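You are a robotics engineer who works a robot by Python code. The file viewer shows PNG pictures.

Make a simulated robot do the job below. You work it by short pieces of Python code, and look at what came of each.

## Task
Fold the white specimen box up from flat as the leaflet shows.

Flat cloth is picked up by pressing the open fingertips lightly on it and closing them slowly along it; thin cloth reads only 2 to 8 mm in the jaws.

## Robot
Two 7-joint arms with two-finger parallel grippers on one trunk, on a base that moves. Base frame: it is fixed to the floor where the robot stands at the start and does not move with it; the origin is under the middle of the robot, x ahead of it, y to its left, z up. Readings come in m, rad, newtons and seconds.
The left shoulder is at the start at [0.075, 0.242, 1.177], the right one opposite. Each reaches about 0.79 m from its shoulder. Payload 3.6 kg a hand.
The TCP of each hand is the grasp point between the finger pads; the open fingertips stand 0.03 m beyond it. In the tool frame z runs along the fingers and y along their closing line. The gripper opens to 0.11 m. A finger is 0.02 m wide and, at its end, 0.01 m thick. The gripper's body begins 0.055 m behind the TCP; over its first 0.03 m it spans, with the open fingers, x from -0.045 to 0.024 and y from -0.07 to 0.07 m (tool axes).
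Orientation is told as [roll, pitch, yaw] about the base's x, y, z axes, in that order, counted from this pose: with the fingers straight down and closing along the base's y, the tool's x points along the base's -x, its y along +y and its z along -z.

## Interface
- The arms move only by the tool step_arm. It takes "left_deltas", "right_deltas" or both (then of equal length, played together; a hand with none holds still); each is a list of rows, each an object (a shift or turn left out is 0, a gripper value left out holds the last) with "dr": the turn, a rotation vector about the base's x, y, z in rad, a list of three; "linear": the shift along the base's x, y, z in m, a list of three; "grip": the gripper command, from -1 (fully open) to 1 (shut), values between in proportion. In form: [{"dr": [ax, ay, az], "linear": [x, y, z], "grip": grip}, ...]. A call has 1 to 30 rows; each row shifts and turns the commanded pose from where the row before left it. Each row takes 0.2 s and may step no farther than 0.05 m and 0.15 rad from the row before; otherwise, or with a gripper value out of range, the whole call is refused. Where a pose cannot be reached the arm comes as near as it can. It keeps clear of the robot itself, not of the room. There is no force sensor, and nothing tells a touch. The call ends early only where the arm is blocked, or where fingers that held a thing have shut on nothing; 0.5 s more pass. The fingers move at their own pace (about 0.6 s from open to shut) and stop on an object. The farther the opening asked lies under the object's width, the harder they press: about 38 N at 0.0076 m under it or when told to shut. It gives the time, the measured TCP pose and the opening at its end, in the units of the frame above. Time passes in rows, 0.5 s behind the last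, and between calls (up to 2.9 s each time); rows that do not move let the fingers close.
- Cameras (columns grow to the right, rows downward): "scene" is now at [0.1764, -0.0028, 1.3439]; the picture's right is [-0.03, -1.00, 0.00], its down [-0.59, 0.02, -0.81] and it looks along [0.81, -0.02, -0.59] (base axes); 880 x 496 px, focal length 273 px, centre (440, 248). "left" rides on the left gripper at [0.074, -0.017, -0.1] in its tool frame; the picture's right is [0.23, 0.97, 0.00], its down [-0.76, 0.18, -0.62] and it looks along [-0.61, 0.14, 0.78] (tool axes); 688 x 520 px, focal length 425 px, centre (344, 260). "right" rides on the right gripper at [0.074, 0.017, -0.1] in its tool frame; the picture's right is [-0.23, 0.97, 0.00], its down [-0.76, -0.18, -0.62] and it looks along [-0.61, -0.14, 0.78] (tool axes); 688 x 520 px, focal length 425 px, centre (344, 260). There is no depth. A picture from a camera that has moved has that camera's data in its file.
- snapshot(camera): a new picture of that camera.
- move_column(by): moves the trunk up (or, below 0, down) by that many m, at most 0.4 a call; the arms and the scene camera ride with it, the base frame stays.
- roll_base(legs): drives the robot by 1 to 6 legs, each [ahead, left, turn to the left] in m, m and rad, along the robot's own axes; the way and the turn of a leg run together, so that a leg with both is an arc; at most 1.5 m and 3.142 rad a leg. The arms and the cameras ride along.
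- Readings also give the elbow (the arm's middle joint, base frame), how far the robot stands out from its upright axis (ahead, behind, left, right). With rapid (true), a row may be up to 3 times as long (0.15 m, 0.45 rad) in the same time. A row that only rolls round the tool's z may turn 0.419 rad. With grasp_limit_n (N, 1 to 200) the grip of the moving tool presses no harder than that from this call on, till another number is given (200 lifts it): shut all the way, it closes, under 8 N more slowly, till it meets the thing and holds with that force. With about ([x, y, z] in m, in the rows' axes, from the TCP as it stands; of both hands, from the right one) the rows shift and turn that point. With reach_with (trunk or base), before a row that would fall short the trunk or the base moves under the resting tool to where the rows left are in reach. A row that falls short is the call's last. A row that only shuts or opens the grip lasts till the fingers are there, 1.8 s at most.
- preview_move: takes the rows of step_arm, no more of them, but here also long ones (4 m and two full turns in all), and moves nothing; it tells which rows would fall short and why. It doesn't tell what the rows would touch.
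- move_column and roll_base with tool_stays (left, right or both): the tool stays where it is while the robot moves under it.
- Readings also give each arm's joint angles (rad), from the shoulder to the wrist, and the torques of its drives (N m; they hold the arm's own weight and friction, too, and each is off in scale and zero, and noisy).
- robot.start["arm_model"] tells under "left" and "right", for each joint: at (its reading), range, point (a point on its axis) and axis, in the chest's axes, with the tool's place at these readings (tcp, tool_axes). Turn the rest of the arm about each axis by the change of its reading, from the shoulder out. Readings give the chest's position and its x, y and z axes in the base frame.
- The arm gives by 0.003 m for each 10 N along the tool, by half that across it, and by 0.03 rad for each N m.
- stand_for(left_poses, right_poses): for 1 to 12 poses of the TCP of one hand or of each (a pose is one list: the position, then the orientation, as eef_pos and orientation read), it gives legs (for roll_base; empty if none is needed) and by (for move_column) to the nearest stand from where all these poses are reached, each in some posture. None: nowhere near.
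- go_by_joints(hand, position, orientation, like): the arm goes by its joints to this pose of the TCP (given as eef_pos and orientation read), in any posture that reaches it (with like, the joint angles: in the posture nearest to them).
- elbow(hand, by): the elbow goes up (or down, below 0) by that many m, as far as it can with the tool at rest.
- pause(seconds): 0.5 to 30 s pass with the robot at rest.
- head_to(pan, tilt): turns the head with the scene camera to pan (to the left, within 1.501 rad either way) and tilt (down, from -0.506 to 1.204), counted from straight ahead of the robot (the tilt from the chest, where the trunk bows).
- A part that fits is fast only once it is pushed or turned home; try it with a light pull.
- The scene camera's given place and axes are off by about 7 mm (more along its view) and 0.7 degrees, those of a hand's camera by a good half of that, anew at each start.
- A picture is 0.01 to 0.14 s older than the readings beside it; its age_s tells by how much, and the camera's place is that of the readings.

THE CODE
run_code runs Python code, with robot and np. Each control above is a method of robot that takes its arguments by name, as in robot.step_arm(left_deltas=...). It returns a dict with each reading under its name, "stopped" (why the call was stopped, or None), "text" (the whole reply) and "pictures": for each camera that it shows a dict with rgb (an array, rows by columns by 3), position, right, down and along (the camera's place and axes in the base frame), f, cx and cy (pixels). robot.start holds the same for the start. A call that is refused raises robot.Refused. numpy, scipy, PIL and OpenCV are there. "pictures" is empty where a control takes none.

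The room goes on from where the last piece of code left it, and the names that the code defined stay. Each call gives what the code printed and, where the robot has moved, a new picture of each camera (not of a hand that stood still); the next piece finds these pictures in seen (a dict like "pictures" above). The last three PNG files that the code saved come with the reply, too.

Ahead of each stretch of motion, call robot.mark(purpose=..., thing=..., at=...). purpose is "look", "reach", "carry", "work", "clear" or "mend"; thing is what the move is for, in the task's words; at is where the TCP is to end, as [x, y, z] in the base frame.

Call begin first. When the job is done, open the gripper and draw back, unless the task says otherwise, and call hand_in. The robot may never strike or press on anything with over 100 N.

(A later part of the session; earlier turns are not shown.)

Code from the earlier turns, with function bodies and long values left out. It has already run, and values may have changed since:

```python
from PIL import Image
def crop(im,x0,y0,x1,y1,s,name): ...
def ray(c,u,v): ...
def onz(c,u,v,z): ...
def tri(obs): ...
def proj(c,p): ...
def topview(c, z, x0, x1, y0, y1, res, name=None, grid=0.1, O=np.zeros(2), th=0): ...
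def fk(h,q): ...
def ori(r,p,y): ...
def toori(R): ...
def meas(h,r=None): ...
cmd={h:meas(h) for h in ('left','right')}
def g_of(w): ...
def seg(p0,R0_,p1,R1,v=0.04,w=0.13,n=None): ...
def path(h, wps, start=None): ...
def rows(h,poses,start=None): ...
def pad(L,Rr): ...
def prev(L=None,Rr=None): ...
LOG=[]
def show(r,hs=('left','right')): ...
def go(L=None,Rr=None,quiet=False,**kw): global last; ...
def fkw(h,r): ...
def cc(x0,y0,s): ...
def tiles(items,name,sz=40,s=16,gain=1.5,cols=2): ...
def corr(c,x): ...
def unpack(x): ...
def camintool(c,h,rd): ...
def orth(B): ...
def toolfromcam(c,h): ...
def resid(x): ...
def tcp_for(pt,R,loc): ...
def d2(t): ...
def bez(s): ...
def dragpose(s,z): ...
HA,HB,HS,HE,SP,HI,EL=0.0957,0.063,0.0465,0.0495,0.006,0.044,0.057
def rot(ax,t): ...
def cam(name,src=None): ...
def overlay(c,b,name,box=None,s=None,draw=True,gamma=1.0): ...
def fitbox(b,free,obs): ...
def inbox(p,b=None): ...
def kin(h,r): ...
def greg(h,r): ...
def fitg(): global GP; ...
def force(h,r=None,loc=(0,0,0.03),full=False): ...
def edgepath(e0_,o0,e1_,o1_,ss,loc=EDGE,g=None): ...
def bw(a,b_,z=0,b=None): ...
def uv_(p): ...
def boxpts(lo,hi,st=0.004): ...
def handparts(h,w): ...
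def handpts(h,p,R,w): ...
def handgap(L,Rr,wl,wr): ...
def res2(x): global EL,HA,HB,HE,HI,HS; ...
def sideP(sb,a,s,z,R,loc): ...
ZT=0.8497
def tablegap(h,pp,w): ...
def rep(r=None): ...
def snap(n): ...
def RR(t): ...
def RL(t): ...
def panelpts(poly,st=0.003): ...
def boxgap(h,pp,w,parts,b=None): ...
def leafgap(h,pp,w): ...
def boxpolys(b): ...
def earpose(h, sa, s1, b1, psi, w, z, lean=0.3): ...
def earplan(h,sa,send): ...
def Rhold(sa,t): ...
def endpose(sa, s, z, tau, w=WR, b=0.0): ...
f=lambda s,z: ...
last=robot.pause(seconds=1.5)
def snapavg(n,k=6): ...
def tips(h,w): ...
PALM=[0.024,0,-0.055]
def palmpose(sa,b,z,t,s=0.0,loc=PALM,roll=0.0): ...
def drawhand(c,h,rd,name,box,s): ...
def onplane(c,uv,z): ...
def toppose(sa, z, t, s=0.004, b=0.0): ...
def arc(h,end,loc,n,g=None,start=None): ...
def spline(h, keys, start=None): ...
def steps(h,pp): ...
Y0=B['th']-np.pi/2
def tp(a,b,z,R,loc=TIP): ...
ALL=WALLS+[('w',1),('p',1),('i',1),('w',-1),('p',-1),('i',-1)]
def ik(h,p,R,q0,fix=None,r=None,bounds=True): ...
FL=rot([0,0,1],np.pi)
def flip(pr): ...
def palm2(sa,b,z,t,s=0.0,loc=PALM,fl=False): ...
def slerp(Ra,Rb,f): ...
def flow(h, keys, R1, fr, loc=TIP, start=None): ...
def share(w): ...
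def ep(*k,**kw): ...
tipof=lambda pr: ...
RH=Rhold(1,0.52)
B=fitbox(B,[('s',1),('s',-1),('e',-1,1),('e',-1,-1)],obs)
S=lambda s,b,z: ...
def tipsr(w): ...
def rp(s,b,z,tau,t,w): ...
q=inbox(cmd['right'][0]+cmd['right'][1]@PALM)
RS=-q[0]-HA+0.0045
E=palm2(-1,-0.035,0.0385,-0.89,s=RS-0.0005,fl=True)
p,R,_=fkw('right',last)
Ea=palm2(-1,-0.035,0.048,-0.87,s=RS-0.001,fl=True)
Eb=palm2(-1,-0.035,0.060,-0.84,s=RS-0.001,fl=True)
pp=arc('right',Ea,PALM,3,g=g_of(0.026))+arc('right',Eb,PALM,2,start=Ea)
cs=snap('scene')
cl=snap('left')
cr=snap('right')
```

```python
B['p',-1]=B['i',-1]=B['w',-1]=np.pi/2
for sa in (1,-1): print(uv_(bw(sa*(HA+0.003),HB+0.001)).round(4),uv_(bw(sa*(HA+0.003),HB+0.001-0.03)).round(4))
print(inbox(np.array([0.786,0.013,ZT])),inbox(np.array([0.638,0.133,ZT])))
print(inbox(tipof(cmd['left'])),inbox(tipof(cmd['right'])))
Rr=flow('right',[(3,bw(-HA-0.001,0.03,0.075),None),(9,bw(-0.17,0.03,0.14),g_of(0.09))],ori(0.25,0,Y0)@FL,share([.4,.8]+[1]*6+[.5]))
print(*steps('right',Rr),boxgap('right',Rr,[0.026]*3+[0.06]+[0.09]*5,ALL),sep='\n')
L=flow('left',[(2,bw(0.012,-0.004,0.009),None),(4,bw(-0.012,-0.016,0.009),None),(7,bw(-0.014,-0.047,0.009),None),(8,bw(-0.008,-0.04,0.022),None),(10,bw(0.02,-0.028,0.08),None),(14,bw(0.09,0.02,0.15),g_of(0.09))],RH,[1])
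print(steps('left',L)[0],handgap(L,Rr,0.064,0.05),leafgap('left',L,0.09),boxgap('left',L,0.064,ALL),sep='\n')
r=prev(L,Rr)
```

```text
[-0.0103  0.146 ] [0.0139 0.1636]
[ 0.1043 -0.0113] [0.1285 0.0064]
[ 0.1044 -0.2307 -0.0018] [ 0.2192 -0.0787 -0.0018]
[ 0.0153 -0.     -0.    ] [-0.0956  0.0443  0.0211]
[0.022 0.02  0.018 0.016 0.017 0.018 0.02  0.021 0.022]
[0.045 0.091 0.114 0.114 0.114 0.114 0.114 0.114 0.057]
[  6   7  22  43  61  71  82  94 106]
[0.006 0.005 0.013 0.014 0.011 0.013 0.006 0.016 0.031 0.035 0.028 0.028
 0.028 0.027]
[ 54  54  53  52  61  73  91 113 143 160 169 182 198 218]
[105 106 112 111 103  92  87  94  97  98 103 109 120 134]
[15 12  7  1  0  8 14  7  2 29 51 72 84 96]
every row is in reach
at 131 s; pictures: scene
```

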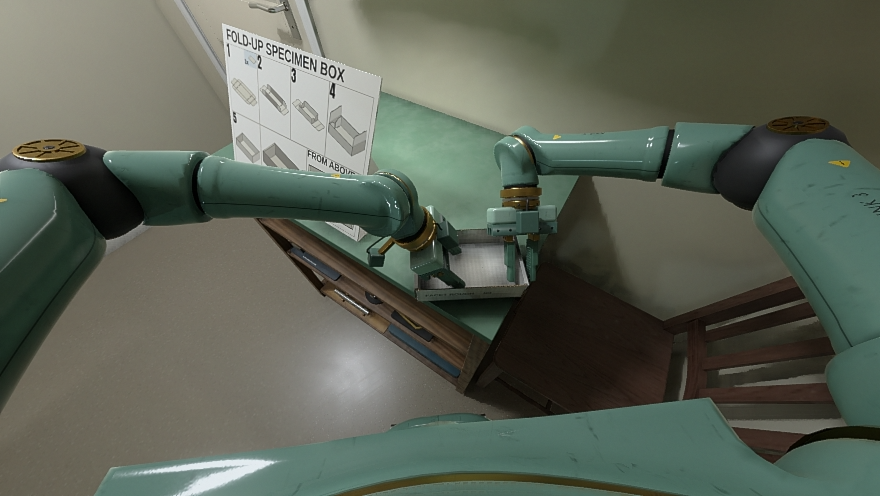

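```python
Rr=flow('right',[(3,bw(-HA-0.001,0.03,0.078),None),(7,bw(-0.16,0.03,0.14),g_of(0.09))],ori(0.2,0.15,Y0)@FL,share([.5,.9,1,1,1,1,.6]))
print(*steps('right',Rr),boxgap('right',Rr,[0.026]*3+[0.06]+[0.09]*3,ALL),handgap(L,Rr,0.064,0.05),sep='\n')
r=prev(L,Rr)
if 'every row' in r['text']:
    robot.mark(purpose='carry',thing='folded specimen box: slide it wholly onto the table',at=L[6][0].round(4).tolist())
    r=go(L[:7],Rr)
    if not r['stopped']:
        robot.mark(purpose='clear',thing='folded specimen box',at=L[-1][0].round(4).tolist())
        r=go(L[7:])
    cs=snap('scene');cl=snap('left');cr=snap('right')
    overlay(cs,B,'s.png',box=(395,195,545,310),s=8,draw=False)
```

```text
[0.022 0.021 0.02  0.02  0.023 0.027 0.029]
[0.06  0.108 0.12  0.12  0.12  0.12  0.072]
[  6   8  25  48  67  82 100]
[ 54  55  57  56  71  94 122 124 133 149 158 171 188 208]
every row is in reach
t 133.6 stopped None
left [ 0.5994 -0.0839  0.8867] [0.004, -0.518, -1.605] open 0.0636 err mm [0.6 0.2 0.2] rot [ 0.002 -0.004  0.002]
   q [1.58, 0.218, -1.787, 1.573, 1.822, -0.962, -0.038] tq [15.78, -1.8, 6.63, 0.45, 0.19, 0.41, 0.05] elb [0.5184, 0.2809, 1.1286]
right [ 0.5217 -0.2455  1.0218] [-0.2, -0.151, 3.112] open 0.0898 err mm [1.3 2.8 1.2] rot [0.    0.001 0.005]
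   q [1.773, 1.134, -1.529, 2.162, -1.864, 1.848, 0.496] tq [10.37, -0.33, 6.34, -0.8, 0.01, -0.05, 0.06] elb [0.3768, -0.5166, 1.1877]
t 135.5 stopped None
left [0.5348 0.0237 1.0274] [0.01, -0.517, -1.605] open 0.0899 err mm [-0.6  1.5 -0.1] rot [ 0.003 -0.009  0.005]
   q [1.916, 0.635, -1.726, 2.129, 2.049, -1.103, 0.141] tq [12.7, -1.84, 6.28, -1.36, 0.23, 0.3, -0.02] elb [0.478, 0.4001, 1.2225]
s.png (395, 195, 545, 310) 8
at 135 s; pictures: scene, right, left, s.png
```

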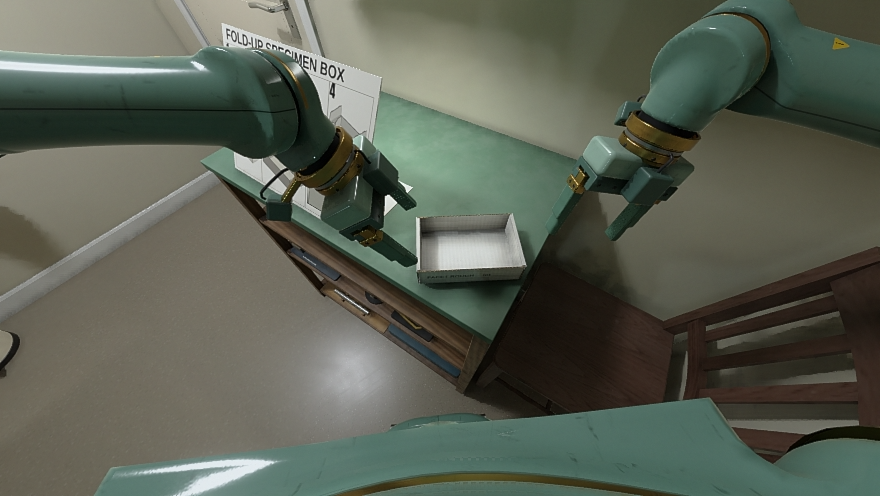

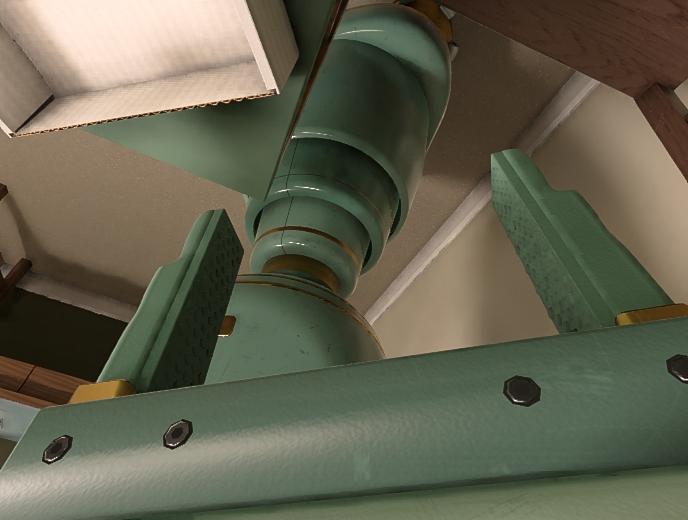

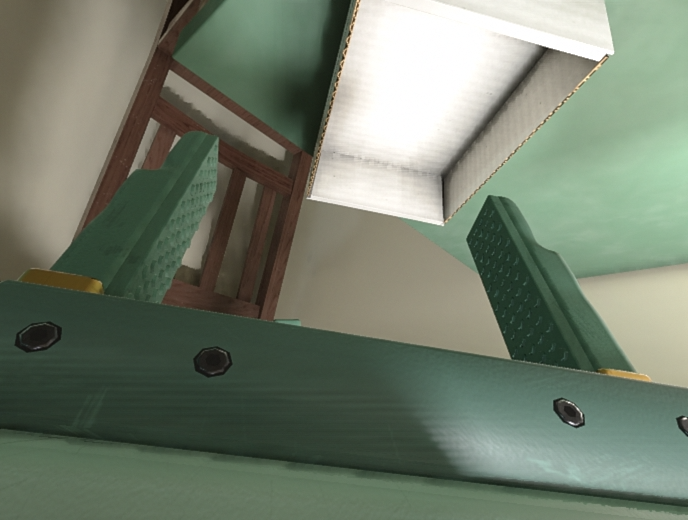

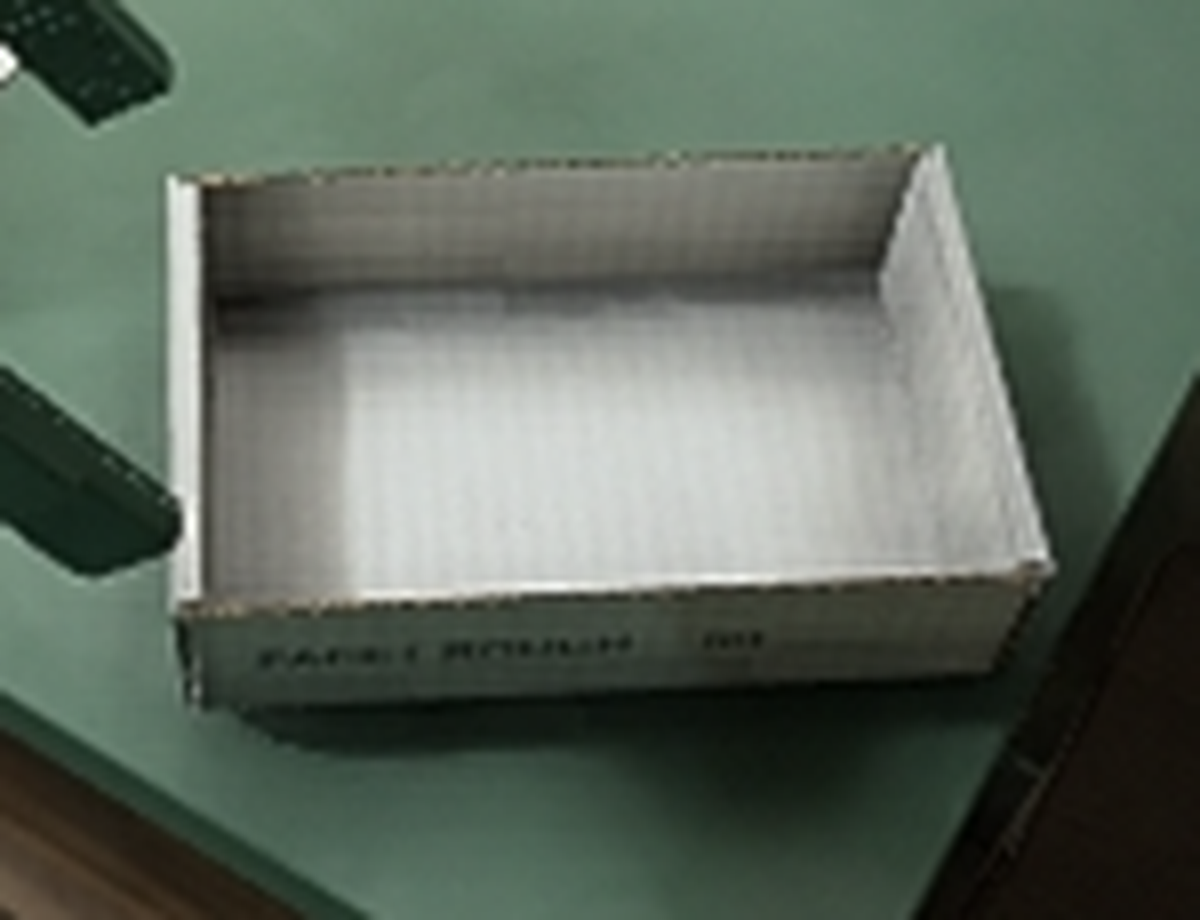

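```python
f8=cc(395,195,8)
B2=dict(B);B2['x']+=0.032
obs=[(cs,('s',-1),1,f8(185,186)),(cs,('s',-1),2,f8(930,155)),(cs,('s',1),1,f8(190,607)),(cs,('s',1),2,f8(1040,568)),(cs,('s',1),0,f8(203,700)),(cs,('s',1),3,f8(990,665)),
(cl,('s',-1),2,np.array([443.5,222])),(cl,('s',1),2,np.array([310,196])),(cl,('s',-1),1,np.array([606,55]))]
B2=fitbox(B2,['x','y','th',('s',1),('s',-1)],obs)
print([uv_(bw(sa*(HA+.003),HB+.001,0,B2)).round(3) for sa in (1,-1)])
overlay(cl,B2,'l.png',box=(290,0,630,240),s=4,draw=False,gamma=1.8)
overlay(cr,B2,'r.png',box=(0,0,320,150),s=4,draw=False)
Image.fromarray(LOG[53]['pictures']['scene']['rgb'][15:250,210:395]).resize((185*5,235*5),Image.LANCZOS).save('leaf.png')
```

```text
{'x': 0.5889, 'y': -0.0917, 'th': 1.5291, ('s', 1): np.float64(90.3), ('s', -1): np.float64(95.9)} res [ 0.7 -0.3  1.2 -0.2  0.3 -0.4  0.8 -0.2  0.4  0.   1.  -0.1 -0.4  0.1
 -0.  -0.5  0.5 -0.9]
[array([0.024, 0.163]), array([0.138, 0.005])]
l.png (290, 0, 630, 240) 4
r.png (0, 0, 320, 150) 4
Traceback (most recent call last):
  File "code119", line 9, in <module>
    Image.fromarray(LOG[53]['pictures']['scene']['rgb'][15:250,210:395]).resize((185*5,235*5),Image.LANCZOS).save('leaf.png')
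                    ~~~~~~~~~~~~~~~~~~~^^^^^^^^^
KeyError: 'scene'
at 135 s; pictures: l.png, r.png
```

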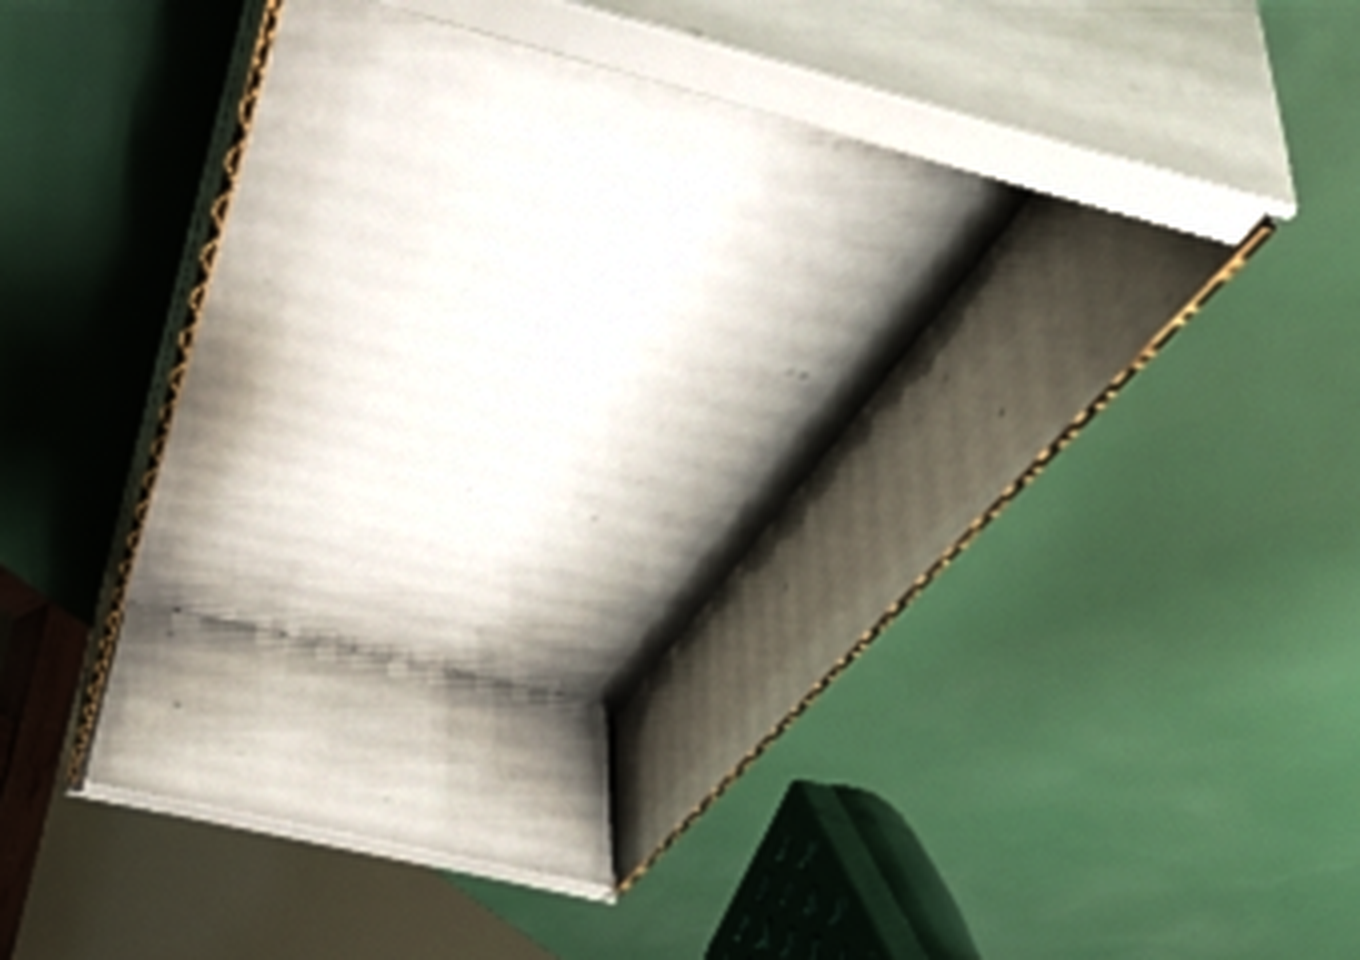

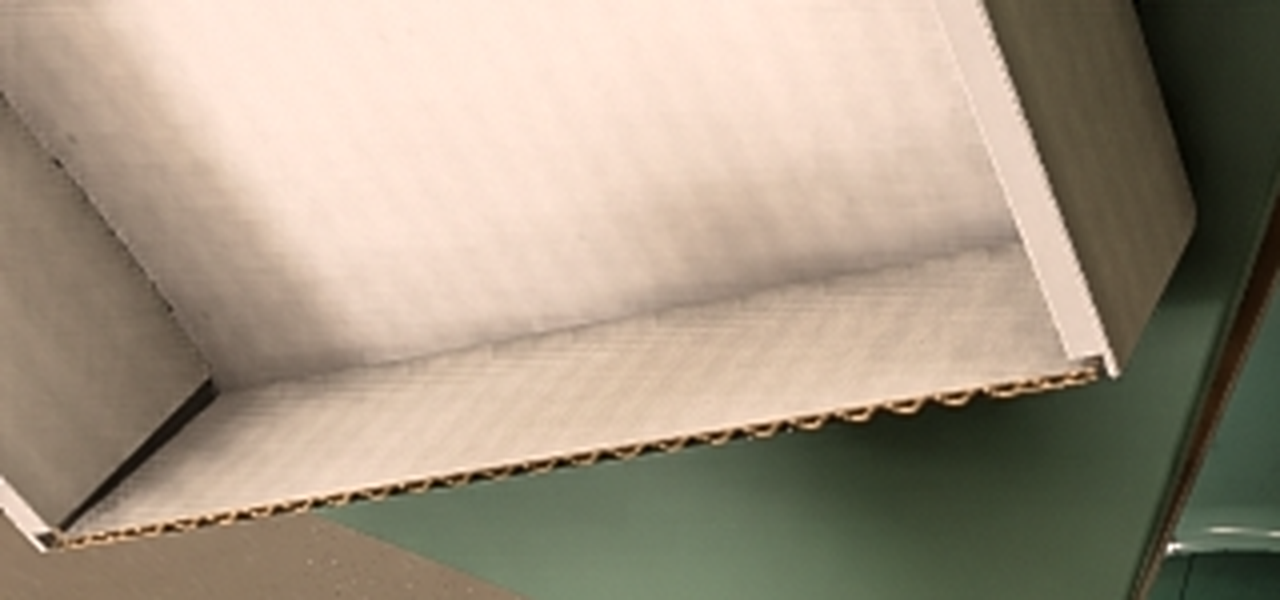

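Request:
hand_in()

```text
Handed in.
```

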